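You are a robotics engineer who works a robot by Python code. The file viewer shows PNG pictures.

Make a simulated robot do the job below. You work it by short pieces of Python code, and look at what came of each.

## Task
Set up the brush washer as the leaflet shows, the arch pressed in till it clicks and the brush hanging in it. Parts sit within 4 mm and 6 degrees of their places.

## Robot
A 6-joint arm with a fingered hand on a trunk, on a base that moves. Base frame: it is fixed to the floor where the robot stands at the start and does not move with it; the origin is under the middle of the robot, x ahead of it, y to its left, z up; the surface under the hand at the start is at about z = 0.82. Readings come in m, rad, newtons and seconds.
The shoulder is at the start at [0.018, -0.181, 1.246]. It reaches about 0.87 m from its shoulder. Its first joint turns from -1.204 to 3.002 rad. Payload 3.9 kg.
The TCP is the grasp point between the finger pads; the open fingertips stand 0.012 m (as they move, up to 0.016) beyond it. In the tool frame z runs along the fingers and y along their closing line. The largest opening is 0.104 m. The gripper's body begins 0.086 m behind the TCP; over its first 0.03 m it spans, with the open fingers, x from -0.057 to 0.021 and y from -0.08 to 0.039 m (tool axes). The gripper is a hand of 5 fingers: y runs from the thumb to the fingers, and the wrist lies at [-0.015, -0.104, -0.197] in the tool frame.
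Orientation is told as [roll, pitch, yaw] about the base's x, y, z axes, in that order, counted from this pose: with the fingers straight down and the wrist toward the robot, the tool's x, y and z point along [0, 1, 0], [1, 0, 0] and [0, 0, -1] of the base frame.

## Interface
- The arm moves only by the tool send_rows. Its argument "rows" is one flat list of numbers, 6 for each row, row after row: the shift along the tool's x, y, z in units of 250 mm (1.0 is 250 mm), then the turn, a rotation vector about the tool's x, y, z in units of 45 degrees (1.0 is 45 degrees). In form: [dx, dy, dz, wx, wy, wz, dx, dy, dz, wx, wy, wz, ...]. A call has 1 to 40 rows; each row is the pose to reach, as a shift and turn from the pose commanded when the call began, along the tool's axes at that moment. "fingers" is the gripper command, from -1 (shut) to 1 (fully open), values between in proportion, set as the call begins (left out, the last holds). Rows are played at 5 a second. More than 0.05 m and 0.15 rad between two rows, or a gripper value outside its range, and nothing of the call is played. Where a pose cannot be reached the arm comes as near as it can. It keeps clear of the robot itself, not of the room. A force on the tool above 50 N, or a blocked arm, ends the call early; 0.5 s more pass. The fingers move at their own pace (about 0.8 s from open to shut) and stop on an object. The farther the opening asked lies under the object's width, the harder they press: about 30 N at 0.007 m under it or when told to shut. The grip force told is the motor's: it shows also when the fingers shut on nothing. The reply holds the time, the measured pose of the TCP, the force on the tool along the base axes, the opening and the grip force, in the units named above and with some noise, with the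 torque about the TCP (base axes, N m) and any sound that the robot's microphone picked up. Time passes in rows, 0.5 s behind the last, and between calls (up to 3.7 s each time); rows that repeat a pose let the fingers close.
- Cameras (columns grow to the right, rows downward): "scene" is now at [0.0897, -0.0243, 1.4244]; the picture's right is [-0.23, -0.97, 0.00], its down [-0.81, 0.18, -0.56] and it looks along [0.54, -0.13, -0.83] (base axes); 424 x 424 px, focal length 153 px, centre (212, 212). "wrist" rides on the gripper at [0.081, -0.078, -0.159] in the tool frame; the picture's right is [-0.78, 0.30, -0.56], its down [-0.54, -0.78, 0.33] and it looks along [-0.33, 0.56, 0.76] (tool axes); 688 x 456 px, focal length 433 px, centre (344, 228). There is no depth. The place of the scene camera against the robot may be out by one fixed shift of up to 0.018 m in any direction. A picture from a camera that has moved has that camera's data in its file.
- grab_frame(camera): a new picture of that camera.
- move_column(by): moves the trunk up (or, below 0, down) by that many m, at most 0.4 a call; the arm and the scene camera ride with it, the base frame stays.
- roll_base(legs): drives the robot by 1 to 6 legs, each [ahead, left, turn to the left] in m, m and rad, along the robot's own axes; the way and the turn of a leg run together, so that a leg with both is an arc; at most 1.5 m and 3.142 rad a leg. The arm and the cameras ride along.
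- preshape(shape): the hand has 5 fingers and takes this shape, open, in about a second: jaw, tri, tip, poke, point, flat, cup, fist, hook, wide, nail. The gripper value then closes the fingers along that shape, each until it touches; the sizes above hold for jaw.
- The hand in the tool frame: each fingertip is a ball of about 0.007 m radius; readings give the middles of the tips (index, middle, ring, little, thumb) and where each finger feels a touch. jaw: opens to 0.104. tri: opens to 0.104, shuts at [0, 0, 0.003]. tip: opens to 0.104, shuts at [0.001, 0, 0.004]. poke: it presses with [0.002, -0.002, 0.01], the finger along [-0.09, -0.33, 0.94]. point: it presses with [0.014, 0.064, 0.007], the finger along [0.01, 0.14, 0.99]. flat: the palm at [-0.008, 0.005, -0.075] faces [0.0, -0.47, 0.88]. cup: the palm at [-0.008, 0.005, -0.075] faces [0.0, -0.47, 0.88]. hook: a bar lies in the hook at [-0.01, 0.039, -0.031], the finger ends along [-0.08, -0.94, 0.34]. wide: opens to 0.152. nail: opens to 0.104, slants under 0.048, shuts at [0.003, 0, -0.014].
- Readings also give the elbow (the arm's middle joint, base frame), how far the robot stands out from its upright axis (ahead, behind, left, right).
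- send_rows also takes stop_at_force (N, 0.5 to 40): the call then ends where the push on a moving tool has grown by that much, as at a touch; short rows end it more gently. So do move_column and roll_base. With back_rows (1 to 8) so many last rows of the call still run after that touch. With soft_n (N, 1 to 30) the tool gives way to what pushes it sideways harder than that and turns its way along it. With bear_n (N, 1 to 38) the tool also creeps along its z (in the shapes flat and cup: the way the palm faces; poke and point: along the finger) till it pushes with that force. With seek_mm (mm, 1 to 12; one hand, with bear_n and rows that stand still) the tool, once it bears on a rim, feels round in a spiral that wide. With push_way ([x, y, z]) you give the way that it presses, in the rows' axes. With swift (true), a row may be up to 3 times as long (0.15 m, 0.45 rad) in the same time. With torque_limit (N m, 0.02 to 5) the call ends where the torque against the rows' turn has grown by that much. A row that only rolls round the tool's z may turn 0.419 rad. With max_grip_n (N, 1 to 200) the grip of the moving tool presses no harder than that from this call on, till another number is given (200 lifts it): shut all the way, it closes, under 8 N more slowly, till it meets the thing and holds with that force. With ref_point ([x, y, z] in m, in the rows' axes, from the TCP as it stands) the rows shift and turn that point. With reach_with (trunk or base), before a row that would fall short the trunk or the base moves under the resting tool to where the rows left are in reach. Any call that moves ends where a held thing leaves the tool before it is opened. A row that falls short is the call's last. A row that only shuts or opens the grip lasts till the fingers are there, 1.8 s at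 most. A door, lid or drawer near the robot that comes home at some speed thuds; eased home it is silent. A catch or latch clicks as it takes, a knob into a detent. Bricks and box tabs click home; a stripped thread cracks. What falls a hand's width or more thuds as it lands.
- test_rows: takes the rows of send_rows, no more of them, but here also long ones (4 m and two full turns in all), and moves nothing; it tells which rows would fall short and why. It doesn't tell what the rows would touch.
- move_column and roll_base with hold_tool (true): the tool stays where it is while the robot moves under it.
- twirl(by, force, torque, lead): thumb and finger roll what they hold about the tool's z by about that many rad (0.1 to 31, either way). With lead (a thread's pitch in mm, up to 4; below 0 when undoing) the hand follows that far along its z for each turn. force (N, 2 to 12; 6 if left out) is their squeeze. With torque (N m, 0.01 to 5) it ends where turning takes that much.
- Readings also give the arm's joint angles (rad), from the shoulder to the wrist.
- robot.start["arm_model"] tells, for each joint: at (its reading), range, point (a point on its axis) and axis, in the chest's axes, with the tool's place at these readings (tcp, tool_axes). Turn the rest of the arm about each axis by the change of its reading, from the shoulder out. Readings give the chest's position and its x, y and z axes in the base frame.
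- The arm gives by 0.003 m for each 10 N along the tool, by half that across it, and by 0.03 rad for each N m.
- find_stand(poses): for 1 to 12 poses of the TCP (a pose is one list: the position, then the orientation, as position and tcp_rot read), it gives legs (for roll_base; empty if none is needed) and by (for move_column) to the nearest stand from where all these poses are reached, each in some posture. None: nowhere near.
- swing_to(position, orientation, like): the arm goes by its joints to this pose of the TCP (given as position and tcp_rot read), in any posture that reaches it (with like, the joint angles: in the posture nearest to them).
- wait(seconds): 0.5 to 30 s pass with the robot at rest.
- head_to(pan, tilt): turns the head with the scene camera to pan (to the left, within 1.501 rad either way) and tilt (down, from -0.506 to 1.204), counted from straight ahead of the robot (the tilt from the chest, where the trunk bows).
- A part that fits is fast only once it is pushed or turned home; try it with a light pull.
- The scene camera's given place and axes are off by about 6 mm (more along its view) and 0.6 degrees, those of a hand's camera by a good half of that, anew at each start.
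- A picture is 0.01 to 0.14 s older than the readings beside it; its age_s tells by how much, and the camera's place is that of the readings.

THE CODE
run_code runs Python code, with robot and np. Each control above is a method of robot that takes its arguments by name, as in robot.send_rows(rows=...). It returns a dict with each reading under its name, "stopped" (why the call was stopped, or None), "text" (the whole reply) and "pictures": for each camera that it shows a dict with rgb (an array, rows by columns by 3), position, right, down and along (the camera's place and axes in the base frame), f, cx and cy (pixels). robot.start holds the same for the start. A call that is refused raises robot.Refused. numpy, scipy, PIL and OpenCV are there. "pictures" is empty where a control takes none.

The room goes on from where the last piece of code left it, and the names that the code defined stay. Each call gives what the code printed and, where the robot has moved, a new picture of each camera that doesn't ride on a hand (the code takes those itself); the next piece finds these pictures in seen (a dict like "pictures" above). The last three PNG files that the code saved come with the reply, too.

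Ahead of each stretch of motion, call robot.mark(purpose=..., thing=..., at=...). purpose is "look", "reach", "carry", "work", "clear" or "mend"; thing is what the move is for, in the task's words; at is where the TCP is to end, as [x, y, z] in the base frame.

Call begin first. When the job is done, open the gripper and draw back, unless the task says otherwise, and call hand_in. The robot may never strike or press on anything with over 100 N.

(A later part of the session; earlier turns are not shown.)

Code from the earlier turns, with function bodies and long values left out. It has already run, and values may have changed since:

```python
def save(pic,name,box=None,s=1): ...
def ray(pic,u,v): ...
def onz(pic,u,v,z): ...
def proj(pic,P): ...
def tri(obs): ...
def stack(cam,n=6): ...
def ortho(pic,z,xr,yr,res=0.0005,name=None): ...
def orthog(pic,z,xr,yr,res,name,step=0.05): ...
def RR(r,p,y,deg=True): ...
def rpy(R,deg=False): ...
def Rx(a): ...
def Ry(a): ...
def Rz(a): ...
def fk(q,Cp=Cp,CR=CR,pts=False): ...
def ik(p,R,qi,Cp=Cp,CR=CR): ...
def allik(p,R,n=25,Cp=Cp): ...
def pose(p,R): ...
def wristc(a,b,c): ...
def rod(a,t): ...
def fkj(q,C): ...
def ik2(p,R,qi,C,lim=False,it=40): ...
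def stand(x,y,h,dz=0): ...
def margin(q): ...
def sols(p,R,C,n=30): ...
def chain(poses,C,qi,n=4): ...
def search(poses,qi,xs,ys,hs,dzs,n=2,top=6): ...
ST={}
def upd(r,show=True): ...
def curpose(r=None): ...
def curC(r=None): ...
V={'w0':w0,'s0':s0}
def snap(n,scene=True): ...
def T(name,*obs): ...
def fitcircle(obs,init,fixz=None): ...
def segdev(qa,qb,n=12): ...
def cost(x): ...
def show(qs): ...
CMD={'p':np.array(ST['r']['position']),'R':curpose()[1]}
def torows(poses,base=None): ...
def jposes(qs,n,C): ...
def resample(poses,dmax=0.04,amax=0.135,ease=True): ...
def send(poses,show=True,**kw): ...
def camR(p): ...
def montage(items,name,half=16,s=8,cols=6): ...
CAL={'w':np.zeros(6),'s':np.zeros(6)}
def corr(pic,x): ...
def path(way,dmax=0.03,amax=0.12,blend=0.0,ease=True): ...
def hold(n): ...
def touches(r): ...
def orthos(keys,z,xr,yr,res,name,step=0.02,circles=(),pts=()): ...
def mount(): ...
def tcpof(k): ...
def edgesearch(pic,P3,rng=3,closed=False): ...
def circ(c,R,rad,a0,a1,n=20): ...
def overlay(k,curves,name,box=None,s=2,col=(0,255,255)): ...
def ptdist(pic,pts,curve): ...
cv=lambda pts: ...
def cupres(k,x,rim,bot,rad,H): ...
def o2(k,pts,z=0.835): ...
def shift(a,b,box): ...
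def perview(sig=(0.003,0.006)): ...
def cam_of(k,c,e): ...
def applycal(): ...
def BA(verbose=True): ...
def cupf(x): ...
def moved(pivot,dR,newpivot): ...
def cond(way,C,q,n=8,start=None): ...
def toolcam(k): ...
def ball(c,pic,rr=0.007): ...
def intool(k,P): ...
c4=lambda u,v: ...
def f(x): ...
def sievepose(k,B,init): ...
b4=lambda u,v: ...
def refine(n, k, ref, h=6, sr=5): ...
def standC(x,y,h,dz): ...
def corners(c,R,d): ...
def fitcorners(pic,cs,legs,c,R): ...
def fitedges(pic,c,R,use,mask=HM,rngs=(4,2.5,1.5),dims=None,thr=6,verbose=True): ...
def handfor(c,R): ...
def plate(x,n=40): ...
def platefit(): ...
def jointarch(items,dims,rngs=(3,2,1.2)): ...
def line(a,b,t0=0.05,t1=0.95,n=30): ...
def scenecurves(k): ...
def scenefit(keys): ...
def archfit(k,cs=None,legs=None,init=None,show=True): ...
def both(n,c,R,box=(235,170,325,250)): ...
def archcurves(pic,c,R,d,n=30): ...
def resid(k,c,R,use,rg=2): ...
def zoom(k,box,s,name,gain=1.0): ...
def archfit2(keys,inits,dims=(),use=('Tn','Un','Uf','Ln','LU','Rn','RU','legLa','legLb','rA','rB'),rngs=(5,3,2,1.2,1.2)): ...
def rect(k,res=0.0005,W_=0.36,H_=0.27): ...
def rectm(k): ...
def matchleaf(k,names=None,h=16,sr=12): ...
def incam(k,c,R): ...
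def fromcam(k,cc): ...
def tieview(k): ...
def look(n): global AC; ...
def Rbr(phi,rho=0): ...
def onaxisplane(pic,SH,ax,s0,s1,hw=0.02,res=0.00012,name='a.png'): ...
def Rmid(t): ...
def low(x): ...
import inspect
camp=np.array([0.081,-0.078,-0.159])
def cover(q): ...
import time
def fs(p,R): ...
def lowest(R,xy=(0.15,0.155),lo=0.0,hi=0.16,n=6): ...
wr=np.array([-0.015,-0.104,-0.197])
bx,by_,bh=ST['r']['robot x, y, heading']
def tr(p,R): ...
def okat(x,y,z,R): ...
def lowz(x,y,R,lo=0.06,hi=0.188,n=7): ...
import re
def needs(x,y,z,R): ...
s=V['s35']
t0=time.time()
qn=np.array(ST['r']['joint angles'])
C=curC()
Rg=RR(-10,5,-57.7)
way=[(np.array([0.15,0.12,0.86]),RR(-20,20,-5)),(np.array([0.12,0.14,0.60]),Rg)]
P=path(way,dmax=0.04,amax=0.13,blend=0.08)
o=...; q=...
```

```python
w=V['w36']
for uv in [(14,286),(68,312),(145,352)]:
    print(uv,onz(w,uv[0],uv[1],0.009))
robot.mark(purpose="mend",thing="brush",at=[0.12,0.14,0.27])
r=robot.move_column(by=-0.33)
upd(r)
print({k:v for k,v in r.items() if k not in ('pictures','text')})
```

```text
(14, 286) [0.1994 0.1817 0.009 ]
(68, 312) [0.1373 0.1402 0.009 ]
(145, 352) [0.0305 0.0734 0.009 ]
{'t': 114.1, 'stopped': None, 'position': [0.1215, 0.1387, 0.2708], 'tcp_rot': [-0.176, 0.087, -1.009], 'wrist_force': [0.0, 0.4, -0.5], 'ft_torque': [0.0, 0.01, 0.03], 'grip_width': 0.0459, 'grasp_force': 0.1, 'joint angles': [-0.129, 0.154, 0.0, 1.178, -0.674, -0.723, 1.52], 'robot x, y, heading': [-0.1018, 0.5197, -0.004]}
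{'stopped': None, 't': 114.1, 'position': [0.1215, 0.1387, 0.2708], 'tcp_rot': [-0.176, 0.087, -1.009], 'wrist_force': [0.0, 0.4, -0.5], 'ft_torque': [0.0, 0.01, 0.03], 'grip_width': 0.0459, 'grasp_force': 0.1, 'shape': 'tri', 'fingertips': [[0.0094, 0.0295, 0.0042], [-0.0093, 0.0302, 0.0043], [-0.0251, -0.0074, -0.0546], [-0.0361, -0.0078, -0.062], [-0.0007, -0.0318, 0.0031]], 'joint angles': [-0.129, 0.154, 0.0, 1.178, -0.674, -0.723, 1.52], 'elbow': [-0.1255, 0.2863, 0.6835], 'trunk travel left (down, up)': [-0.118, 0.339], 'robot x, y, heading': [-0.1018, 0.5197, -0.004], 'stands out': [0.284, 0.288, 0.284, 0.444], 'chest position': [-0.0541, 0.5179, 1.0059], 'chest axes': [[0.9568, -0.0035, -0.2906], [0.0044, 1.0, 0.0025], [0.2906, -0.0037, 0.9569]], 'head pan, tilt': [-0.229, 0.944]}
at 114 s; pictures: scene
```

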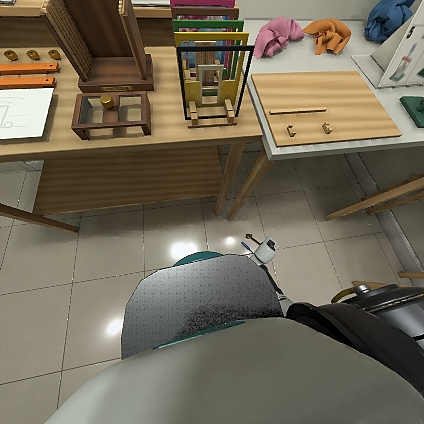

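```python
snap('37')
robot.mark(purpose="mend",thing="brush",at=[0.12,0.14,0.155])
r=robot.move_column(by=-0.117)
upd(r)
print({k:v for k,v in r.items() if k not in ('pictures','text')})
snap('38',True)
save(V['w38'],'/tmp/b.png',None,1.5)
save(V['s38'],'/tmp/a.png',None,2)
print(CMD)
```

```text
{'t': 116.1, 'stopped': None, 'position': [0.1209, 0.1388, 0.1543], 'tcp_rot': [-0.175, 0.086, -1.01], 'wrist_force': [-0.8, -0.3, -0.1], 'ft_torque': [-0.01, 0.0, -0.02], 'grip_width': 0.0459, 'grasp_force': 0.0, 'joint angles': [-0.103, 0.178, 0.0, 1.421, -0.648, -0.766, 1.527], 'robot x, y, heading': [-0.1018, 0.5197, -0.004]}
{'stopped': None, 't': 116.1, 'position': [0.1209, 0.1388, 0.1543], 'tcp_rot': [-0.175, 0.086, -1.01], 'wrist_force': [-0.8, -0.3, -0.1], 'ft_torque': [-0.01, 0.0, -0.02], 'grip_width': 0.0459, 'grasp_force': 0.0, 'shape': 'tri', 'fingertips': [[0.0094, 0.0295, 0.0042], [-0.0093, 0.0302, 0.0043], [-0.0251, -0.0074, -0.0546], [-0.0361, -0.0078, -0.062], [-0.0007, -0.0318, 0.0031]], 'joint angles': [-0.103, 0.178, 0.0, 1.421, -0.648, -0.766, 1.527], 'elbow': [-0.1344, 0.279, 0.5631], 'trunk travel left (down, up)': [-0.001, 0.456], 'robot x, y, heading': [-0.1018, 0.5197, -0.004], 'stands out': [0.325, 0.287, 0.284, 0.443], 'chest position': [0.0027, 0.5183, 0.8625], 'chest axes': [[0.8599, -0.0026, -0.5104], [0.0045, 1.0, 0.0024], [0.5104, -0.0044, 0.8599]], 'head pan, tilt': [-0.229, 0.944]}
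{'p': array([0.12, 0.14, 0.6 ]), 'R': array([[ 0.8243,  0.5323, -0.1926],
       [ 0.539 , -0.842 , -0.0202],
       [-0.173 , -0.0872, -0.9811]])}
at 116 s; pictures: scene, b.png, a.png
```

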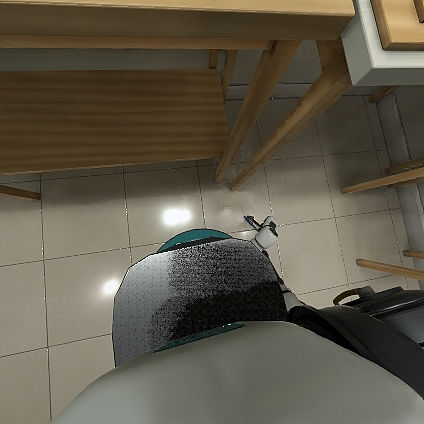

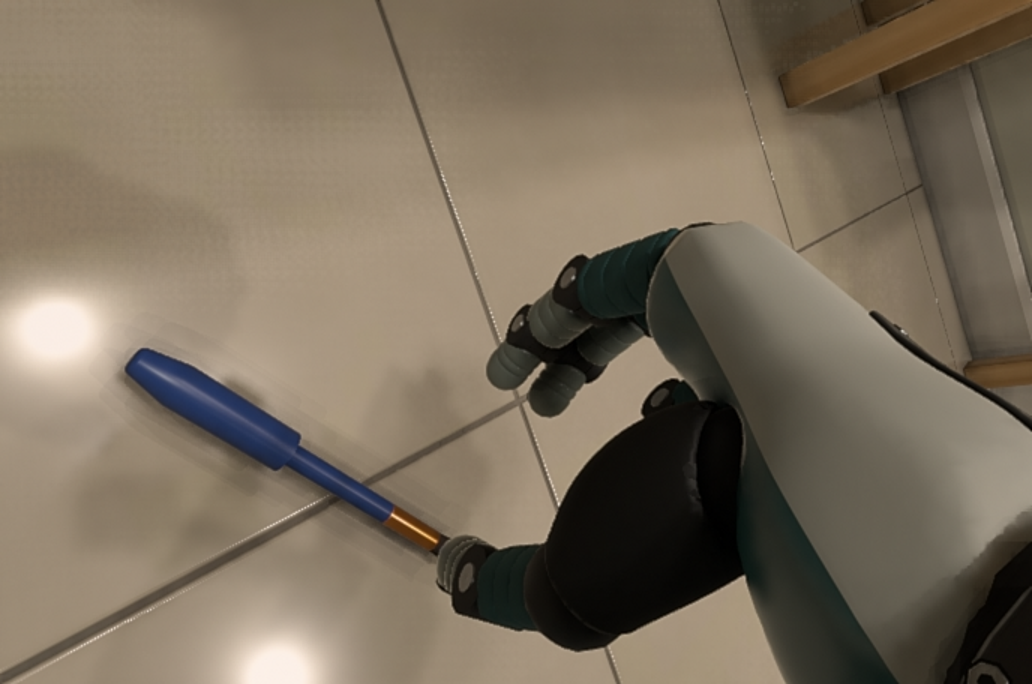

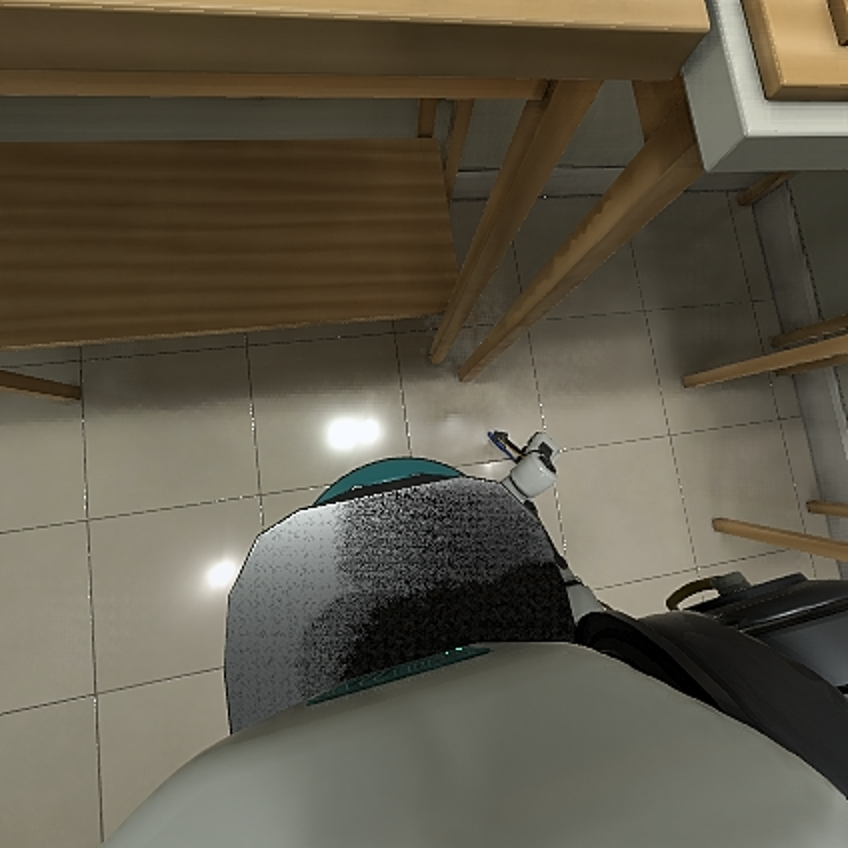

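```python
save(V['w38'],'/tmp/a.png',(70,215,310,385),4.5)
save(V['w37'],'/tmp/b.png',(30,230,270,400),4.5)
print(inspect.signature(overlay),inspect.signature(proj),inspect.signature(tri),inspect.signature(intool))
print({k:(v if not isinstance(v,np.ndarray) or v.size<10 else '..') for k,v in V['w38'].items()})
print(CAL)
```

```text
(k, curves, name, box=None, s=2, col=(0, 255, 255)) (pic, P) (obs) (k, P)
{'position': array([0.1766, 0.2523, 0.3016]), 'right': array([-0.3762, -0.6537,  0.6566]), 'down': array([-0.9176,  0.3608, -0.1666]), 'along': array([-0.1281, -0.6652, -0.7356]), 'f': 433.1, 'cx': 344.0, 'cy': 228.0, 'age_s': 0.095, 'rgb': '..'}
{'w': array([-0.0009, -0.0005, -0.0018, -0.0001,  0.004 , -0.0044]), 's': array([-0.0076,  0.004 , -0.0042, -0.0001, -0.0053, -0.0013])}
at 116 s; pictures: a.png, b.png
```

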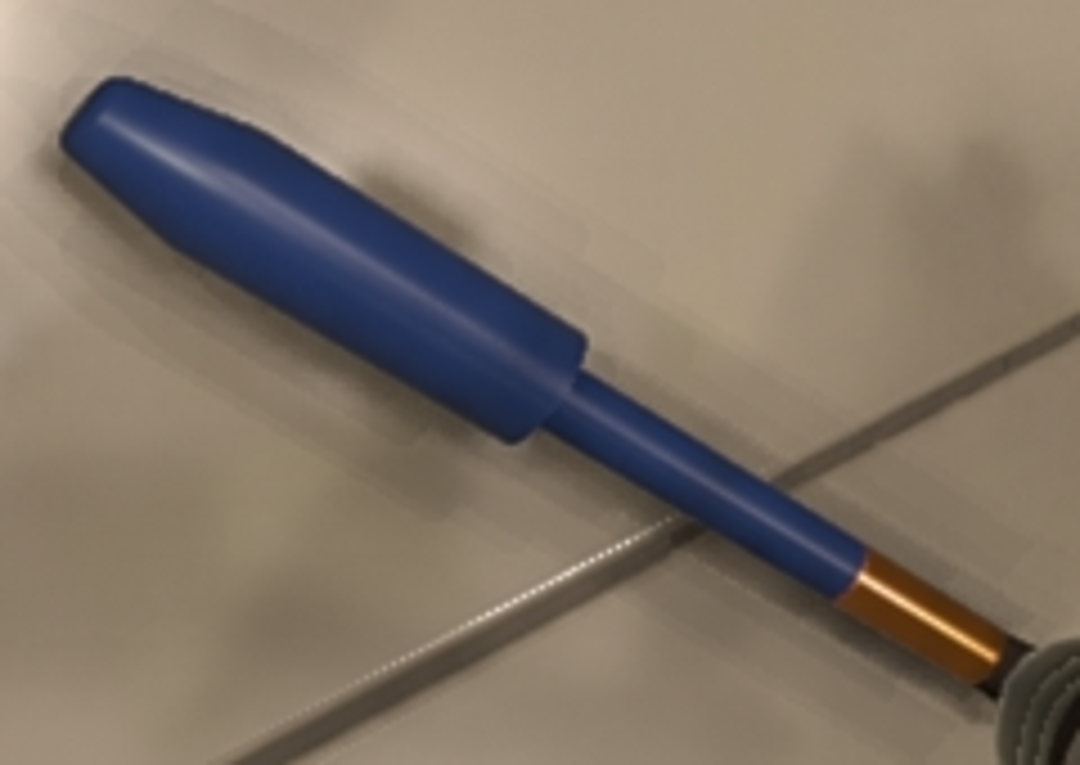

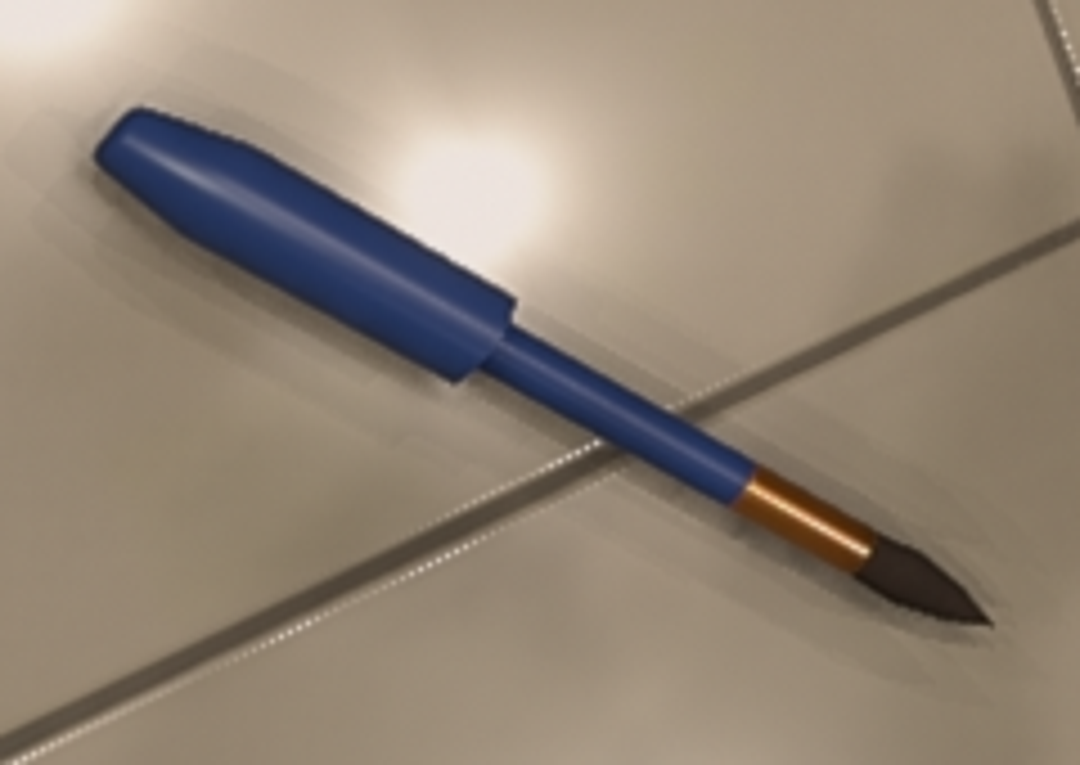

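```python
def px(box,s,x,y): return (box[0]+x/s,box[1]+y/s)
b38=(70,215); b37=(30,230)
def mid(k,b,a1,a2,z=0.0098):
    A=onz(V[k],*px(b,4.5,*a1),z); B=onz(V[k],*px(b,4.5,*a2),z); return (A+B)/2,np.linalg.norm(A-B)
for k,b,L in (('w38',b38,{'end':((62,140),(120,78)),'tap':((175,245),(258,127)),'sh':((514,445),(589,338)),'fer':((836,600),(869,548)),'fe2':((976,688),(1007,636))}),
              ('w37',b37,{'end':((95,157),(140,108)),'tap':((187,235),(252,145)),'sh':((457,383),(516,300)),'fer':((733,505),(758,465)),'fe2':((853,573),(877,533)),'tip':((993,624),(993,624))})):
    for n,(a1,a2) in L.items(): print(k,n,*mid(k,b,a1,a2))
```

```text
w38 end [0.1944 0.1815 0.0098] 0.010844174311570082
w38 tap [0.1789 0.1716 0.0098] 0.01934414472536112
w38 sh [0.1316 0.142  0.0098] 0.019249071116954924
w38 fer [0.081  0.1101 0.0098] 0.010005209880472949
w38 fe2 [0.0538 0.0935 0.0098] 0.01030409918355366
w37 end [0.1955 0.1812 0.0098] 0.010870279214303101
w37 tap [0.1794 0.171  0.0098] 0.01896639548209544
w37 sh [0.133  0.1419 0.0098] 0.01865169008730523
w37 fer [0.0816 0.1092 0.0098] 0.009336825596213879
w37 fe2 [0.055  0.0925 0.0098] 0.00957708286914982
w37 tip [0.0246 0.0731 0.0098] 0.0
at 116 s; pictures: none, as the robot has not moved
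```

```python
CMD['p']=np.array([0.1209,0.1392,0.1540]); 
print(robot.test_rows(rows=[0,0,0,0,0,0])['text'])
print([np.round(CMD['p']+CMD['R']@np.array(f),4) for f in ST['r']['fingertips']])
SH=np.array([0.1318,0.142,0.0097]); hd=np.radians(32.05); U=np.array([np.cos(hd),np.sin(hd),0])
Gp=SH+0.032*U
def trp(p,R):
    P=path([(np.array([p[0],p[1],0.06]),R),(np.array(p),R)],dmax=0.04,amax=0.13,ease=False)
    return robot.test_rows(rows=torows(P))['text'].split('fingertips')[0].strip()
for roll_ in (-6,-10):
  for pit in (-2,2,5,8):
    R=RR(roll_,pit,-57.95)
    print(roll_,pit,trp([Gp[0],Gp[1],0.012],R)[:230])
```

```text
every row is in reach
fingertips at the last pose, as now bent (base frame): [[0.143, 0.119, 0.145], [0.128, 0.109, 0.148], [0.106, 0.133, 0.212], [0.098, 0.128, 0.221], [0.102, 0.166, 0.153]]
[array([0.1435, 0.1193, 0.1457]), array([0.1285, 0.1087, 0.1488]), array([0.1068, 0.133 , 0.2126]), array([0.0989, 0.1276, 0.2218]), array([0.1028, 0.1655, 0.1539])]
-6 -2 would fall short: row 2, 3, 4 (row 2: the arm would meet the robot's body; short by 0.03 m and 0.035 rad; another posture of the arm reaches the last pose; with reach_with the robot looks for a place from which the rows are in rea
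-6 2 would fall short: row 2, 3, 4 (row 2: the arm would meet the robot's body; short by 0.025 m and 0.017 rad; another posture of the arm reaches the last pose; with reach_with the robot looks for a place from which the rows are in re
-6 5 would fall short: row 2, 3, 4 (row 2: the arm would meet the robot's body; short by 0.019 m and 0.017 rad; another posture of the arm reaches the last pose; with reach_with the robot looks for a place from which the rows are in re
-6 8 would fall short: row 2, 3, 4 (row 2: the arm would meet the robot's body; short by 0.012 m and 0.017 rad; another posture of the arm reaches the last pose; with reach_with the robot looks for a place from which the rows are in re
-10 -2 would fall short: row 2, 3, 4 (row 2: the arm would meet the robot's body; short by 0.031 m and 0.035 rad; another posture of the arm reaches the last pose; with reach_with the robot looks for a place from which the rows are in re
-10 2 would fall short: row 2, 3, 4 (row 2: the arm would meet the robot's body; short by 0.026 m and 0.017 rad; another posture of the arm reaches the last pose; with reach_with the robot looks for a place from which the rows are in re
-10 5 would fall short: row 2, 3, 4 (row 2: the arm would meet the robot's body; short by 0.02 m and 0.0 rad; another posture of the arm reaches the last pose; with reach_with the robot looks for a place from which the rows are in reach
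-10 8 would fall short: row 2, 3, 4 (row 2: the arm would meet the robot's body; short by 0.012 m and 0.0 rad; another posture of the arm reaches the last pose; with reach_with the robot looks for a place from which the rows are in reac
at 116 s; pictures: scene
```

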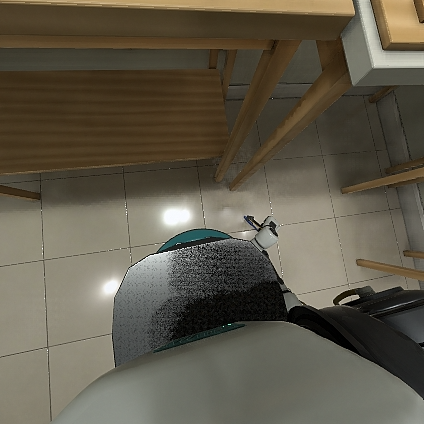

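```python
def short(t):
    if 'every row' in t: return 'ok'
    m=re.search(r'row \d+: ([^;]*); short by ([\d.]+) m',t)
    return ('B' if 'body' in m.group(1) else 'S' if 'stretch' in m.group(1) else m.group(1))+m.group(2)[2:] if m else t
t0=time.time()
for pit in (-2,1):
  R=RR(-6,pit,-57.95); print('pitch',pit)
  for dy in (0.02,0,-0.02,-0.04,-0.06):
    print(dy,[short(trp([Gp[0]+dx,Gp[1]+dy,0.012],R)) for dx in (-0.04,-0.02,0,0.02,0.04,0.06)],round(time.time()-t0))
```

```text
pitch -2
0.02 ['B029', 'B033', 'B037', 'B023', 'B028', 'B031'] 5
0 ['B03', 'B03', 'B03', 'B013', 'B012', 'B011'] 10
-0.02 ['B028', 'B028', 'B028', 'B025', 'B037', 'joint 3 at its end (1 is at the shoulder)021'] 14
-0.04 ['B025', 'B024', 'B021', 'B027', 'joint 3, 6 at its end (1 is at the shoulder)021', 'joint 3 at its end (1 is at the shoulder)025'] 19
-0.06 ['B015', 'joint 6 at its end (1 is at the shoulder)02', 'joint 6 at its end (1 is at the shoulder)02', 'joint 6 at its end (1 is at the shoulder)023', 'joint 3, 6 at its end (1 is at the shoulder)025', 'joint 3 at its end (1 is at the shoulder)029'] 26
pitch 1
0.02 ['B027', 'B031', 'B034', 'B021', 'B025', 'B027'] 30
0 ['B027', 'B027', 'B026', 'B009', 'B037', 'B006'] 33
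-0.02 ['B025', 'B024', 'B022', 'B017', 'S016', 'S019'] 36
-0.04 ['B021', 'B018', 'B005', 'S015', 'S019', 'joint 3 at its end (1 is at the shoulder)022'] 39
-0.06 ['joint 6 at its end (1 is at the shoulder)017', 'joint 6 at its end (1 is at the shoulder)016', 'joint 6 at its end (1 is at the shoulder)017', 'joint 6 at its end (1 is at the shoulder)02', 'joint 3, 6 at its end (1 is at the shoulder)023', 'joint 3 at its end (1 is at the shoulder)027'] 44
at 116 s; pictures: scene
```

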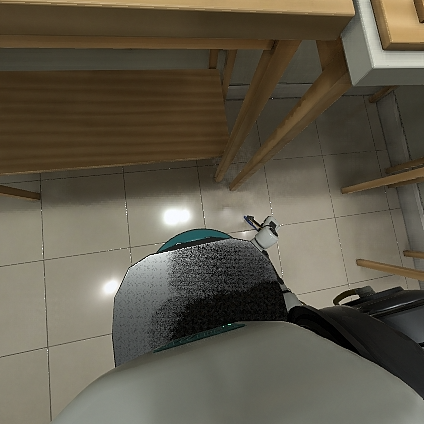

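```python
ZS=[0.07,0.055,0.045,0.038,0.032,0.028,0.024,0.021,0.018,0.015,0.012,0.009,0.006,0.003]
def minz(xy,R,full=False):
    P=path([(np.array([xy[0],xy[1],0.09]),R)],dmax=0.03,amax=0.1,ease=False); n=len(P)
    P=P+[(np.array([xy[0],xy[1],z]),R) for z in ZS]
    t=robot.test_rows(rows=torows(P))['text']
    if full: return t
    if 'every row' in t: return '003 '
    m=re.search(r'\(row (\d+): ([^;]*); short by ([\d.]+) m',t)
    i=int(m.group(1))-1-n
    why='B' if 'body' in m.group(2) else 'S' if 'stretch' in m.group(2) else 'J'
    return ('%03d'%round(1000*ZS[i-1]) if i>0 else '>>>')+why
t0=time.time()
print(minz(Gp[:2],RR(-6,5,-57.95),True))
for pit in (2,6):
  R=RR(-6,pit,-57.95); print('pitch',pit)
  for dy in (0.02,0,-0.02,-0.04,-0.06):
    print(dy,[minz(Gp[:2]+[dx,dy],R) for dx in (-0.08,-0.06,-0.04,-0.02,0,0.02,0.04,0.06)],round(time.time()-t0))
```

```text
would fall short: row 3, 4, 5, 6, 7, 8, 9, 10, 11, 12, 13, 14, 15, 16, 17 (row 3: the arm would meet the robot's body; short by 0.016 m and 0.017 rad; another posture of the arm reaches the last pose; with reach_with the robot looks for a place from which the rows are in reach)
fingertips at the last pose, as now bent (base frame): [[0.181, 0.138, -0.005], [0.166, 0.128, -0.003], [0.141, 0.15, 0.06], [0.132, 0.145, 0.068], [0.141, 0.186, 0.002]]
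pitch 2
0.02 ['>>>B', '>>>B', '>>>B', '>>>B', '>>>B', '>>>B', '>>>B', '>>>B'] 8
0 ['>>>B', '>>>B', '>>>B', '>>>B', '>>>B', '>>>B', '>>>B', '>>>B'] 16
-0.02 ['>>>B', '>>>B', '>>>B', '>>>B', '>>>B', '>>>B', '024J', '028J'] 23
-0.04 ['>>>B', '>>>B', '>>>B', '021J', '021J', '024J', '028J', '032J'] 31
-0.06 ['032J', '028J', '028J', '028J', '028J', '028J', '032J', '038J'] 38
pitch 6
0.02 ['>>>B', '>>>B', '>>>B', '>>>B', '>>>B', '>>>B', '>>>B', '>>>B'] 46
0 ['>>>B', '>>>B', '>>>B', '>>>B', '>>>B', '>>>B', '>>>B', '>>>B'] 53
-0.02 ['>>>B', '>>>B', '>>>B', '>>>B', '070B', '015J', '021J', '024J'] 59
-0.04 ['>>>B', '>>>B', '018J', '018J', '018J', '021J', '024J', '028J'] 65
-0.06 ['028J', '024J', '024J', '024J', '024J', '028J', '032J', '038J'] 73
at 116 s; pictures: scene
```

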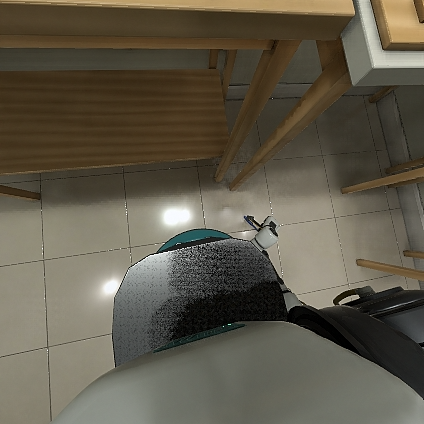

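```python
C=curC(); qn=np.array(ST['r']['joint angles'])
def t1(p,R):
    P=path([(np.array(p,float),R)],dmax=0.02,amax=0.08,ease=False)
    t=robot.test_rows(rows=torows(P))['text'].split('fingertips')[0].strip()
    return short(t)+(' +other' if 'another posture' in t else ' none' if 'no clear' in t else '')
R=RR(-6,5,-57.95)
for z in (0.2,0.15,0.12,0.09,0.07,0.05,0.03,0.02):
    p=np.array([Gp[0],Gp[1],z]); rr=ik2(p,R,qn,C); q=rr[0] if isinstance(rr,tuple) else rr
    print(z,t1(p,R),np.round(q,2),np.round(fkj(q,C)[3][4]-[bx,by_,0],3))
W=np.array([Gp[0],Gp[1],0.05])+R@wr
for yaw in (-100,-80,-58,-40,-20,0,20):
    R2=RR(-6,5,yaw); p=W-R2@wr; rr=ik2(p,R2,qn,C); q=rr[0] if isinstance(rr,tuple) else rr
    print(yaw,t1(p,R2),np.round(q,2))
```

```text
0.2 ok [-0.12  0.17  0.    1.64 -0.54 -0.87  1.42] [ 0.22  -0.284  0.406]
0.15 ok [-0.03  0.15  0.    1.38 -0.64 -0.73  1.52] [ 0.22  -0.284  0.356]
0.12 ok [ 0.04  0.14  0.    1.21 -0.72 -0.65  1.62] [ 0.22  -0.284  0.326]
0.09 B016 +other [ 0.12  0.14  0.    1.01 -0.85 -0.56  1.76] [ 0.22  -0.284  0.296]
0.07 B019 +other [ 0.18  0.14  0.    0.85 -0.97 -0.49  1.9 ] [ 0.22  -0.284  0.276]
0.05 B021 +other [ 0.26  0.15  0.    0.67 -1.16 -0.42  2.1 ] [ 0.22  -0.284  0.256]
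0.03 B004 +other [ 0.36  0.17  0.    0.43 -1.47 -0.36  2.44] [ 0.22  -0.284  0.236]
0.02 B018 +other [ 0.45  0.19  0.    0.25 -1.73 -0.34  2.71] [ 0.22  -0.284  0.226]
-100 B007 +other [ 0.26  0.1   0.    0.74 -0.64 -0.78  2.26]
-80 B02 +other [ 0.26  0.12  0.    0.7  -0.86 -0.61  2.15]
-58 B021 +other [ 0.26  0.15  0.    0.67 -1.16 -0.43  2.1 ]
-40 B012 +other [ 0.26  0.18  0.    0.65 -1.51 -0.27  2.2 ]
-20 B013 +other [ 0.26  0.26  0.    0.7  -2.24 -0.09  2.66]
0 B014 none [ 0.25  0.09  0.    0.85 -0.1  -0.01  0.1 ]
20 B004 none [ 0.26  0.12  0.    0.7  -0.9   0.24  0.61]
at 116 s; pictures: scene
```

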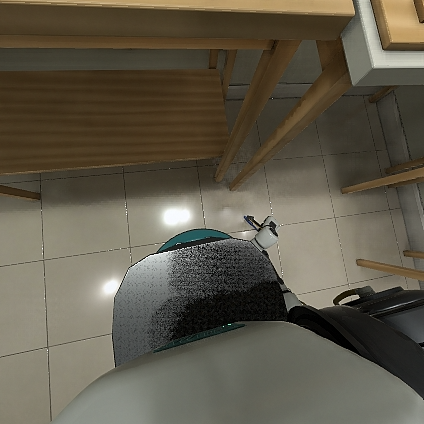

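```python
SHO=fkj(qn,C)[3][1]; print('shoulder',SHO)
def wd(p,R): return np.linalg.norm(np.array(p)+R@wr-SHO)
for dx,dy,pit,z in ((0,-0.04,6,0.018),(0.02,-0.02,6,0.015),(0,-0.06,6,0.024),(0,-0.04,2,0.021),(0.04,-0.02,2,0.024),(0.06,-0.06,2,0.038),(-0.08,-0.06,2,0.032)):
    print('tracker ok at',round(wd([Gp[0]+dx,Gp[1]+dy,z],RR(-6,pit,-57.95)),4))
for pit in (-2,0,2,4,6,8):
    R=RR(-6,pit,-57.95)
    tips=np.array([[0.009,0.0168,0.0042],[-0.0095,0.0168,0.0042],[0,-0.0168,0.003],[0.0094,0.026,0.0042],[0,-0.027,0.003]])@R.T
    z=0.0075-tips[:,2].min()
    print(pit,'z',round(z,4),'dist',round(wd([Gp[0],Gp[1],z],R),4),'angles',np.round(np.degrees(np.arcsin((tips[:3,2]+z-0.0097)/0.0168))))
# model's max
print(max(np.linalg.norm(fkj(np.array([0,0.1,0,a,0,0,0]),C)[3][4]-SHO) for a in np.arange(0.05,0.6,0.01)))
print([ (round(a,2),round(np.linalg.norm(fkj(np.array([0,0.1,0,a,0,0,0]),C)[3][4]-SHO),4)) for a in np.arange(0.05,0.8,0.1)])
R=RR(-6,3,-57.95); pp=np.array([Gp[0],Gp[1],0.10])
rr=ik2(pp,R,qn,C); qa=rr[0] if isinstance(rr,tuple) else rr
qf=qa.copy(); qf[4]+=np.pi; qf[5]*=-1; qf[6]-=np.pi; print(qa,qf)
for t in np.linspace(0,1,9):
    o=fkj(qn+(qf-qn)*t,C); print(np.round(o[0],3),np.round(np.degrees(rpy(o[1]))),np.round(o[3][4]-[bx,by_,0],3))
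```

```text
shoulder [0.0365 0.341  0.8434]
tracker ok at 0.6412
tracker ok at 0.6427
tracker ok at 0.6404
tracker ok at 0.6408
tracker ok at 0.6399
tracker ok at 0.639
tracker ok at 0.6302
-2 z 0.012 dist 0.6469 angles [-8. -1. -4.]
0 z 0.0127 dist 0.6438 angles [-7. -1. -0.]
2 z 0.0136 dist 0.6407 angles [-6.  0.  5.]
4 z 0.0145 dist 0.638 angles [-5.  1. 10.]
6 z 0.0153 dist 0.6357 angles [-4.  2. 15.]
8 z 0.0162 dist 0.6338 angles [-3.  4. 21.]
0.6396229660976971
[(np.float64(0.05), np.float64(0.6381)), (np.float64(0.15), np.float64(0.6395)), (np.float64(0.25), np.float64(0.6393)), (np.float64(0.35), np.float64(0.6376)), (np.float64(0.45), np.float64(0.6342)), (np.float64(0.55), np.float64(0.6293)), (np.float64(0.65), np.float64(0.6228)), (np.float64(0.75), np.float64(0.6149))]
[ 0.0897  0.1314  0.      1.0592 -0.8952 -0.5808  1.7971] [ 0.0897  0.1314  0.      1.0592  2.2464  0.5808 -1.3445]
[0.12  0.142 0.157] [-10.   5. -58.] [ 0.192 -0.293  0.362]
[0.112 0.187 0.121] [ -2.  17. -49.] [ 0.181 -0.306  0.341]
[0.119 0.227 0.102] [ 10.  21. -39.] [ 0.167 -0.312  0.318]
[0.135 0.251 0.093] [ 20.  16. -33.] [ 0.151 -0.309  0.296]
[0.152 0.257 0.088] [ 24.   8. -33.] [ 0.138 -0.298  0.276]
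[0.161 0.247 0.081] [ 23.   1. -38.] [ 0.127 -0.281  0.259]
[0.152 0.229 0.069] [ 16.  -3. -45.] [ 0.123 -0.259  0.247]
[0.123 0.218 0.052] [  6.  -3. -52.] [ 0.125 -0.235  0.241]
[0.076 0.225 0.036] [ -6.   3. -58.] [ 0.133 -0.212  0.239]
at 116 s; pictures: none, as the robot has not moved
```

```python
def IK(p,R,q,C):
    rr=ik2(np.array(p,float),R,q,C,it=100); q=rr[0] if isinstance(rr,tuple) else rr
    o=fkj(q,C); return q,np.linalg.norm(o[0]-p),np.linalg.svd(o[2],compute_uv=False)[-1]
for pit in (0,3,6):
    R=RR(-6,pit,-57.95); q=qf.copy(); print('pitch',pit)
    for z in (0.10,0.06,0.04,0.03,0.025,0.02,0.016,0.013,0.01,0.006,0.002):
        q,e,sv=IK([Gp[0],Gp[1],z],R,q,C); print('  ',z,np.round(q,2),round(e,4),round(sv,4))
R=RR(-6,6,-57.95); q=qn.copy(); print('present posture, base shifted')
for z in (0.10,0.06,0.04,0.03,0.025,0.02,0.016,0.013,0.01):
    q,e,sv=IK([Gp[0]+0.02,Gp[1]-0.02,z],R,q,C); print('  ',z,np.round(q,2),round(e,4),round(sv,4))
```

```text
pitch 0
   0.1 [ 0.07  0.31  0.    1.34  2.61  0.74 -1.62] 0.0 0.0716
   0.06 [ 0.19  0.26  0.    1.09  2.47  0.63 -1.52] 0.0002 0.0579
   0.04 [ 0.27  0.23  0.    0.93  2.36  0.56 -1.43] 0.0001 0.0481
   0.03 [ 0.32  0.22  0.    0.83  2.29  0.53 -1.36] 0.0 0.0414
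   0.025 [ 0.35  0.21  0.    0.78  2.24  0.51 -1.32] 0.0 0.0371
   0.02 [ 0.38  0.2   0.    0.71  2.18  0.5  -1.26] 0.0 0.032
   0.016 [ 0.41  0.2   0.    0.65  2.12  0.48 -1.21] 0.0001 0.0268
   0.013 [ 0.44  0.19  0.    0.59  2.06  0.47 -1.15] 0.0001 0.0218
   0.01 [ 0.48  0.18  0.    0.52  1.98  0.46 -1.07] 0.0001 0.0147
   0.006 [ 0.57  0.16  0.    0.36  1.81  0.44 -0.9 ] 0.0014 0.0
   0.002 [ 0.53  0.17  0.    0.42  1.88  0.44 -0.97] 0.0054 0.0056
pitch 3
   0.1 [ 0.07  0.34  0.    1.33  2.72  0.74 -1.69] 0.0 0.0735
   0.06 [ 0.19  0.29  0.    1.09  2.6   0.61 -1.62] 0.0001 0.0603
   0.04 [ 0.27  0.26  0.    0.93  2.5   0.54 -1.54] 0.0001 0.051
   0.03 [ 0.32  0.25  0.    0.84  2.44  0.51 -1.49] 0.0 0.0447
   0.025 [ 0.34  0.24  0.    0.78  2.4   0.49 -1.45] 0.0 0.0408
   0.02 [ 0.38  0.23  0.    0.72  2.34  0.47 -1.4 ] 0.0 0.0361
   0.016 [ 0.4   0.23  0.    0.67  2.29  0.45 -1.36] 0.0 0.0314
   0.013 [ 0.43  0.22  0.    0.62  2.25  0.44 -1.32] 0.0 0.0271
   0.01 [ 0.46  0.21  0.    0.57  2.19  0.42 -1.26] 0.0001 0.0217
   0.006 [ 0.52  0.2   0.    0.46  2.06  0.4  -1.14] 0.0002 0.011
   0.002 [ 0.58  0.19  0.    0.34  1.92  0.38 -1.01] 0.0026 0.0
pitch 6
   0.1 [ 0.08  0.37  0.    1.32  2.83  0.74 -1.76] 0.0001 0.0741
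   0.06 [ 0.2   0.31  0.    1.07  2.73  0.6  -1.71] 0.0001 0.0615
   0.04 [ 0.27  0.29  0.    0.92  2.64  0.53 -1.65] 0.0001 0.0531
   0.03 [ 0.32  0.28  0.    0.83  2.59  0.49 -1.61] 0.0 0.0474
   0.025 [ 0.35  0.27  0.    0.78  2.55  0.47 -1.58] 0.0 0.0438
   0.02 [ 0.38  0.26  0.    0.72  2.51  0.44 -1.54] 0.0 0.0393
   0.016 [ 0.4   0.26  0.    0.67  2.46  0.42 -1.51] 0.0 0.0349
   0.013 [ 0.43  0.25  0.    0.62  2.42  0.41 -1.47] 0.0 0.0308
   0.01 [ 0.46  0.24  0.    0.57  2.37  0.39 -1.43] 0.0001 0.0258
   0.006 [ 0.51  0.23  0.    0.48  2.27  0.36 -1.34] 0.0001 0.0165
   0.002 [ 0.6   0.21  0.    0.32  2.06  0.33 -1.14] 0.0011 0.0
present posture, base shifted
   0.1 [ 0.15  0.17  0.    1.05 -0.68 -0.59  1.61] 0.0 0.0479
   0.06 [ 0.28  0.17  0.    0.72 -0.94 -0.44  1.89] 0.0 0.0316
   0.04 [ 0.38  0.18  0.    0.48 -1.23 -0.35  2.19] 0.0001 0.0222
   0.03 [ 0.45  0.2   0.    0.33 -1.48 -0.31  2.45] 0.0001 0.0167
   0.025 [ 0.5   0.22  0.    0.22 -1.67 -0.29  2.64] 0.0001 0.0126
   0.02 [ 0.61  0.25  0.    0.01 -2.05 -0.29  3.02] 0.0006 0.0
   0.016 [ 0.61  0.25  0.    0.01 -2.06 -0.29  3.03] 0.0044 0.0
   0.013 [ 0.64  0.25  0.   -0.05 -2.16 -0.29  3.12] 0.0076 0.0049
   0.01 [ 0.66  0.26  0.   -0.08 -2.22 -0.28  3.19] 0.0116 0.0077
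at 116 s; pictures: none, as the robot has not moved
```

```python
Rg=RR(-6,2,-57.95); pp=np.array([Gp[0],Gp[1],0.09])
qf,e,sv=IK(pp,Rg,np.array([0.07,0.33,0,1.33,2.7,0.74,-1.67]),C); print(qf,e,sv)
PJ=[]
for t in np.linspace(0,1,21)[1:]:
    o=fkj(qn+(qf-qn)*t,C); PJ.append((o[0],o[1]))
    cam=o[0]+o[1]@camp
    print(np.round(o[0],3),np.round(np.degrees(rpy(o[1]))),'wr',np.round(o[3][4]-[bx,by_,0],3),'camr',round(np.linalg.norm(cam[:2]-[bx,by_]),3),round(cam[2],3))
print(robot.test_rows(rows=torows(PJ))['text'])
```

```text
[ 0.0964  0.3169  0.      1.2788  2.6565  0.7113 -1.6535] 2.7711982048363206e-06 0.06999220313586596
[0.12  0.158 0.143] [ -7.  11. -54.] wr [ 0.191 -0.303  0.357] camr 0.379 0.303
[0.124 0.175 0.132] [ -3.  15. -49.] wr [ 0.189 -0.311  0.35 ] camr 0.375 0.302
[0.13  0.19  0.125] [  3.  18. -44.] wr [ 0.186 -0.318  0.344] camr 0.371 0.304
[0.139 0.204 0.121] [  8.  18. -40.] wr [ 0.183 -0.324  0.337] camr 0.367 0.306
[0.15  0.215 0.119] [ 14.  17. -36.] wr [ 0.18  -0.329  0.329] camr 0.363 0.308
[0.162 0.223 0.119] [ 18.  14. -33.] wr [ 0.177 -0.331  0.322] camr 0.36 0.309
[0.176 0.227 0.121] [ 22.  11. -31.] wr [ 0.174 -0.333  0.315] camr 0.358 0.31
[0.189 0.227 0.123] [ 24.   7. -30.] wr [ 0.172 -0.332  0.308] camr 0.356 0.309
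[0.202 0.224 0.126] [ 26.   2. -31.] wr [ 0.17  -0.331  0.301] camr 0.355 0.308
[0.214 0.218 0.129] [ 26.  -2. -33.] wr [ 0.169 -0.328  0.296] camr 0.355 0.304
[0.223 0.208 0.13 ] [ 26.  -6. -35.] wr [ 0.169 -0.324  0.29 ] camr 0.355 0.3
[0.229 0.197 0.131] [ 25.  -9. -38.] wr [ 0.169 -0.319  0.286] camr 0.358 0.295
[0.231 0.185 0.13 ] [ 23. -11. -41.] wr [ 0.171 -0.314  0.283] camr 0.361 0.289
[0.23  0.172 0.127] [ 20. -13. -44.] wr [ 0.174 -0.308  0.281] camr 0.366 0.283
[0.225 0.161 0.123] [ 16. -13. -47.] wr [ 0.178 -0.302  0.279] camr 0.371 0.276
[0.217 0.152 0.117] [ 12. -12. -50.] wr [ 0.183 -0.295  0.28 ] camr 0.377 0.268
[0.205 0.146 0.11 ] [  8. -11. -52.] wr [ 0.19  -0.289  0.281] camr 0.383 0.261
[0.191 0.145 0.102] [  3.  -8. -55.] wr [ 0.197 -0.284  0.283] camr 0.387 0.254
[0.175 0.149 0.096] [ -2.  -3. -56.] wr [ 0.205 -0.279  0.287] camr 0.391 0.247
[0.159 0.159 0.09 ] [ -6.   2. -58.] wr [ 0.214 -0.275  0.291] camr 0.392 0.242
would fall short: row 12 (row 12: the arm can't take that pose from this posture; short by 0.009 m and 0.052 rad; another posture of the arm reaches the last pose; with reach_with the robot looks for a place from which the rows are in reach)
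fingertips at the last pose, as now bent (base frame): [[0.181, 0.138, 0.083], [0.166, 0.128, 0.085], [0.139, 0.153, 0.147], [0.13, 0.148, 0.155], [0.141, 0.186, 0.087]]
at 116 s; pictures: scene
```

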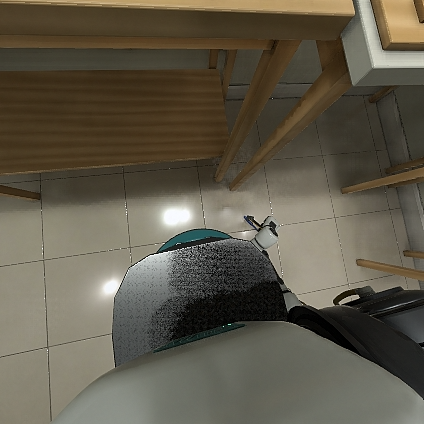

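```python
robot.mark(purpose="mend",thing="brush",at=[float(x) for x in pp])
try:
    r=robot.swing_to(position=[float(x) for x in pp],orientation=[float(x) for x in rpy(Rg)],like=[float(x) for x in qf])
    upd(r); CMD['p']=pp.copy(); CMD['R']=Rg.copy()
    print(r['text'][:1500])
    snap('39'); save(V['w39'],'/tmp/b.png',None,1.5)
except robot.Refused as e:
    print('REF',e)
```

```text
{'t': 121.5, 'stopped': None, 'position': [0.1601, 0.159, 0.0899], 'tcp_rot': [-0.102, 0.035, -1.015], 'wrist_force': [-0.4, 0.0, -0.5], 'ft_torque': [-0.03, 0.03, 0.01], 'grip_width': 0.0459, 'grasp_force': 0.0, 'joint angles': [0.082, 0.316, 0.0, 1.316, 2.658, 0.731, -1.653], 'robot x, y, heading': [-0.1018, 0.5197, -0.004]}
t: 121.5
position: [0.1601, 0.159, 0.0899]
tcp_rot: [-0.102, 0.035, -1.015]
wrist_force: [-0.4, 0.0, -0.5]
ft_torque: [-0.03, 0.03, 0.01]
grip_width: 0.0459
grasp_force: 0.0
shape: tri
fingertips: [[0.0094, 0.0295, 0.0042], [-0.0093, 0.0302, 0.0043], [-0.0251, -0.0074, -0.0546], [-0.0361, -0.0078, -0.062], [-0.0007, -0.0318, 0.0031]]
joint angles: [0.082, 0.316, 0.0, 1.316, 2.658, 0.731, -1.653]
elbow: [-0.0765, 0.2336, 0.5445]
trunk travel left (down, up): [-0.001, 0.456]
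robot x, y, heading: [-0.1018, 0.5197, -0.004]
stands out: [0.328, 0.287, 0.284, 0.423]
chest position: [0.0043, 0.5174, 0.859]
chest axes: [[0.8572, -0.0024, -0.515], [0.0044, 1.0, 0.0027], [0.5149, -0.0046, 0.8572]]
head pan, tilt: [-0.229, 0.944]
at 122 s; pictures: scene, b.png
```

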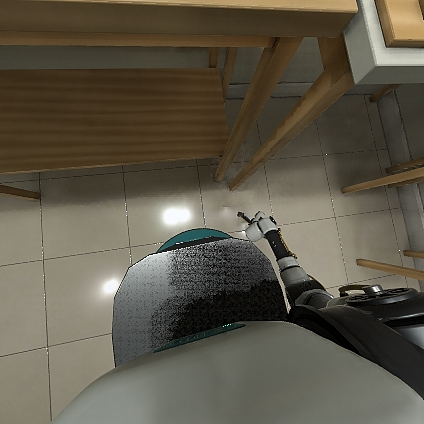

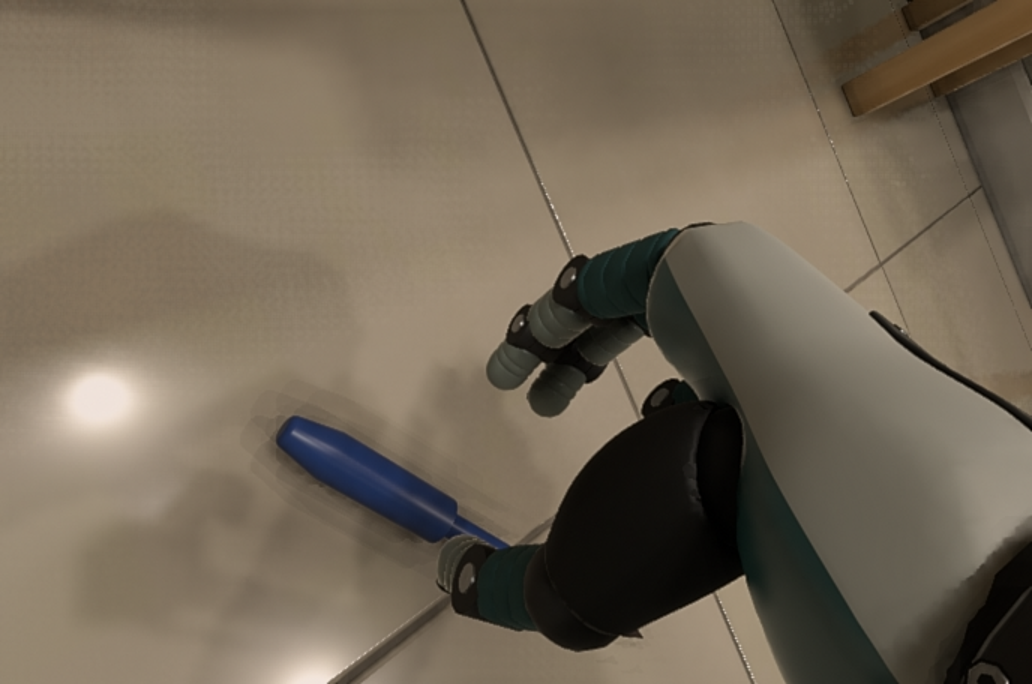

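```python
def brushcurves(S,u,pic):
    out=[]
    prof=[(-0.128,0),(-0.115,0.004),(-0.103,0.0057),(-0.092,0.005),(-0.0601,0.005),(0,0.005),(0,0.0096),(0.0557,0.0096),(0.074,0.0056)]
    n=np.cross(u,S-pic['position']); n/=np.linalg.norm(n)
    for sg in (1,-1): out.append(np.array([S+s*u+sg*r_*n for s,r_ in prof]))
    out.append(np.array([S+0.074*u+0.0056*n,S+0.074*u-0.0056*n]))
    out.append(np.array([S-0.0601*u+0.005*n,S-0.0601*u-0.005*n]))
    return out
overlay('w39',brushcurves(SH,U,V['w39']),'/tmp/a.png',(160,250,460,450),3.5)
print(minz(Gp[:2],Rg,True))
print(robot.test_rows(rows=[0,0,0,0,0,0])['text'])
print([np.round(CMD['p']+CMD['R']@np.array(f),4) for f in ST['r']['fingertips']])
```

```text
every row is in reach
fingertips at the last pose, as now bent (base frame): [[0.182, 0.138, -0.003], [0.167, 0.129, -0.001], [0.14, 0.153, 0.06], [0.131, 0.148, 0.069], [0.142, 0.186, 0.001]]
every row is in reach
fingertips at the last pose, as now bent (base frame): [[0.182, 0.138, 0.084], [0.167, 0.129, 0.086], [0.14, 0.153, 0.148], [0.131, 0.148, 0.156], [0.142, 0.186, 0.088]]
[array([0.182 , 0.1389, 0.0838]), array([0.1667, 0.1284, 0.0856]), array([0.1397, 0.1533, 0.1471]), array([0.1311, 0.148 , 0.1557]), array([0.1411, 0.1855, 0.0881])]
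at 122 s; pictures: scene, a.png
```

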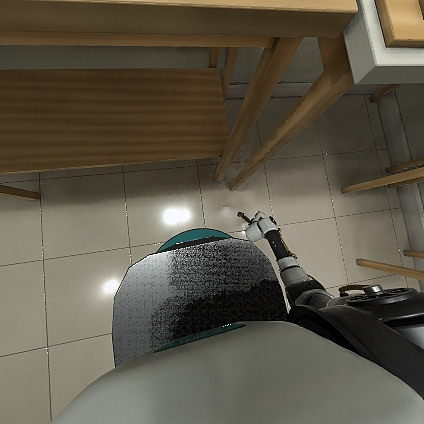

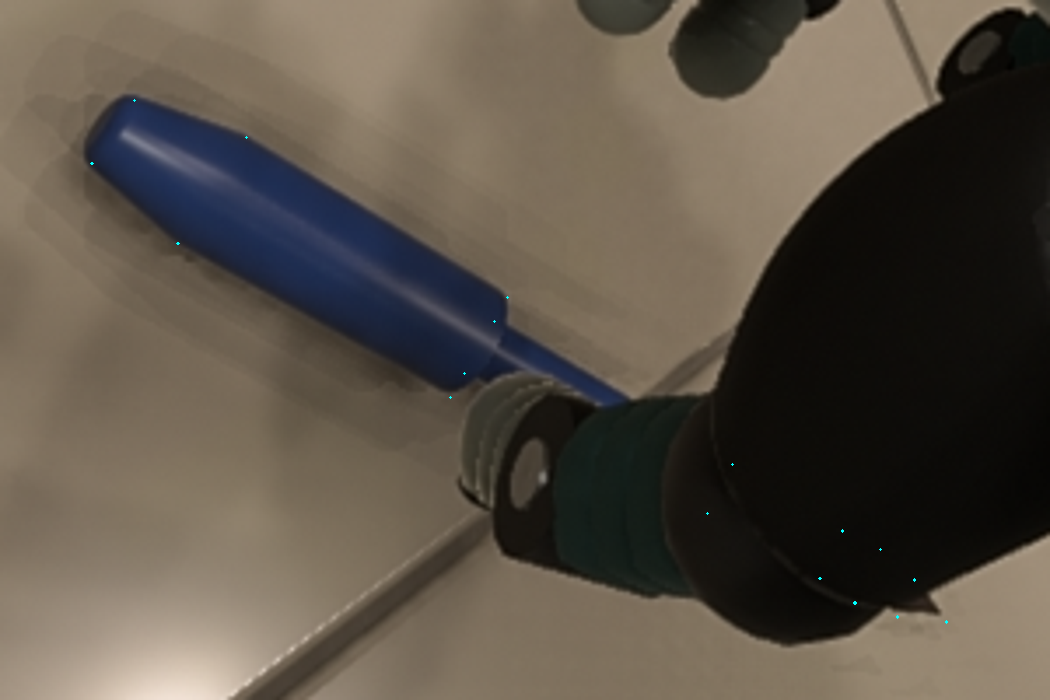

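```python
Rg=RR(-8,1,-57.95)
pc=SH+0.028*U+np.array([-0.0004,0.0006,0])*0   # brush centre at the pinch
pg=pc-Rg@np.array([0,-0.001,0.004]); pg[2]=0.0135
print(pg)
robot.mark(purpose="reach",thing="brush",at=[float(x) for x in pg])
P=path([(pg+[0,0,0.012],Rg)],dmax=0.02,amax=0.1)
send(P,fingers=-0.25)
P=[(pg+[0,0,0.008],Rg),(pg+[0,0,0.004],Rg),(pg,Rg),(pg,Rg)]
send(P,stop_at_force=4)
print(ST['r']['fingertips'],ST['r'].get('mean force'),touches(ST['r']))
snap('40'); overlay('w40',brushcurves(SH,U,V['w40']),'/tmp/a.png',(240,180,560,456),3)
```

```text
[0.1566 0.1562 0.0135]
{'t': 123.5, 'stopped': None, 'position': [0.1586, 0.1551, 0.0247], 'tcp_rot': [-0.134, 0.018, -1.011], 'wrist_force': [0.4, -0.9, -0.2], 'ft_torque': [0.02, -0.02, 0.04], 'grip_width': 0.0389, 'grasp_force': 0.0, 'joint angles': [0.325, 0.225, 0.0, 0.836, 2.335, 0.552, -1.422], 'robot x, y, heading': [-0.1018, 0.5198, -0.004]}
{'t': 124.7, 'stopped': None, 'position': [0.1568, 0.157, 0.014], 'tcp_rot': [-0.133, 0.017, -1.012], 'wrist_force': [0.1, 0.1, 1.4], 'ft_torque': [-0.01, -0.03, -0.02], 'grip_width': 0.0389, 'grasp_force': 0.0, 'joint angles': [0.405, 0.204, 0.0, 0.679, 2.203, 0.504, -1.302], 'robot x, y, heading': [-0.1018, 0.5197, -0.004]}
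    fingertips: [[0.0077, 0.0264, 0.0041], [-0.0083, 0.0261, 0.0036], [-0.0251, -0.0074, -0.0546], [-0.0361, -0.0078, -0.062], [-0.0003, -0.0272, 0.0031]]
    touch: [[0.0128, 0.0267, 0.012], -, -, -, -]
    elbow: [0.0252, 0.2716, 0.5166]
    joints allow a turn about the tool's z of: [0.349, -1.047]
[[0.0077, 0.0264, 0.0041], [-0.0083, 0.0261, 0.0036], [-0.0251, -0.0074, -0.0546], [-0.0361, -0.0078, -0.062], [-0.0003, -0.0272, 0.0031]] None None
at 125 s; pictures: scene, a.png
```

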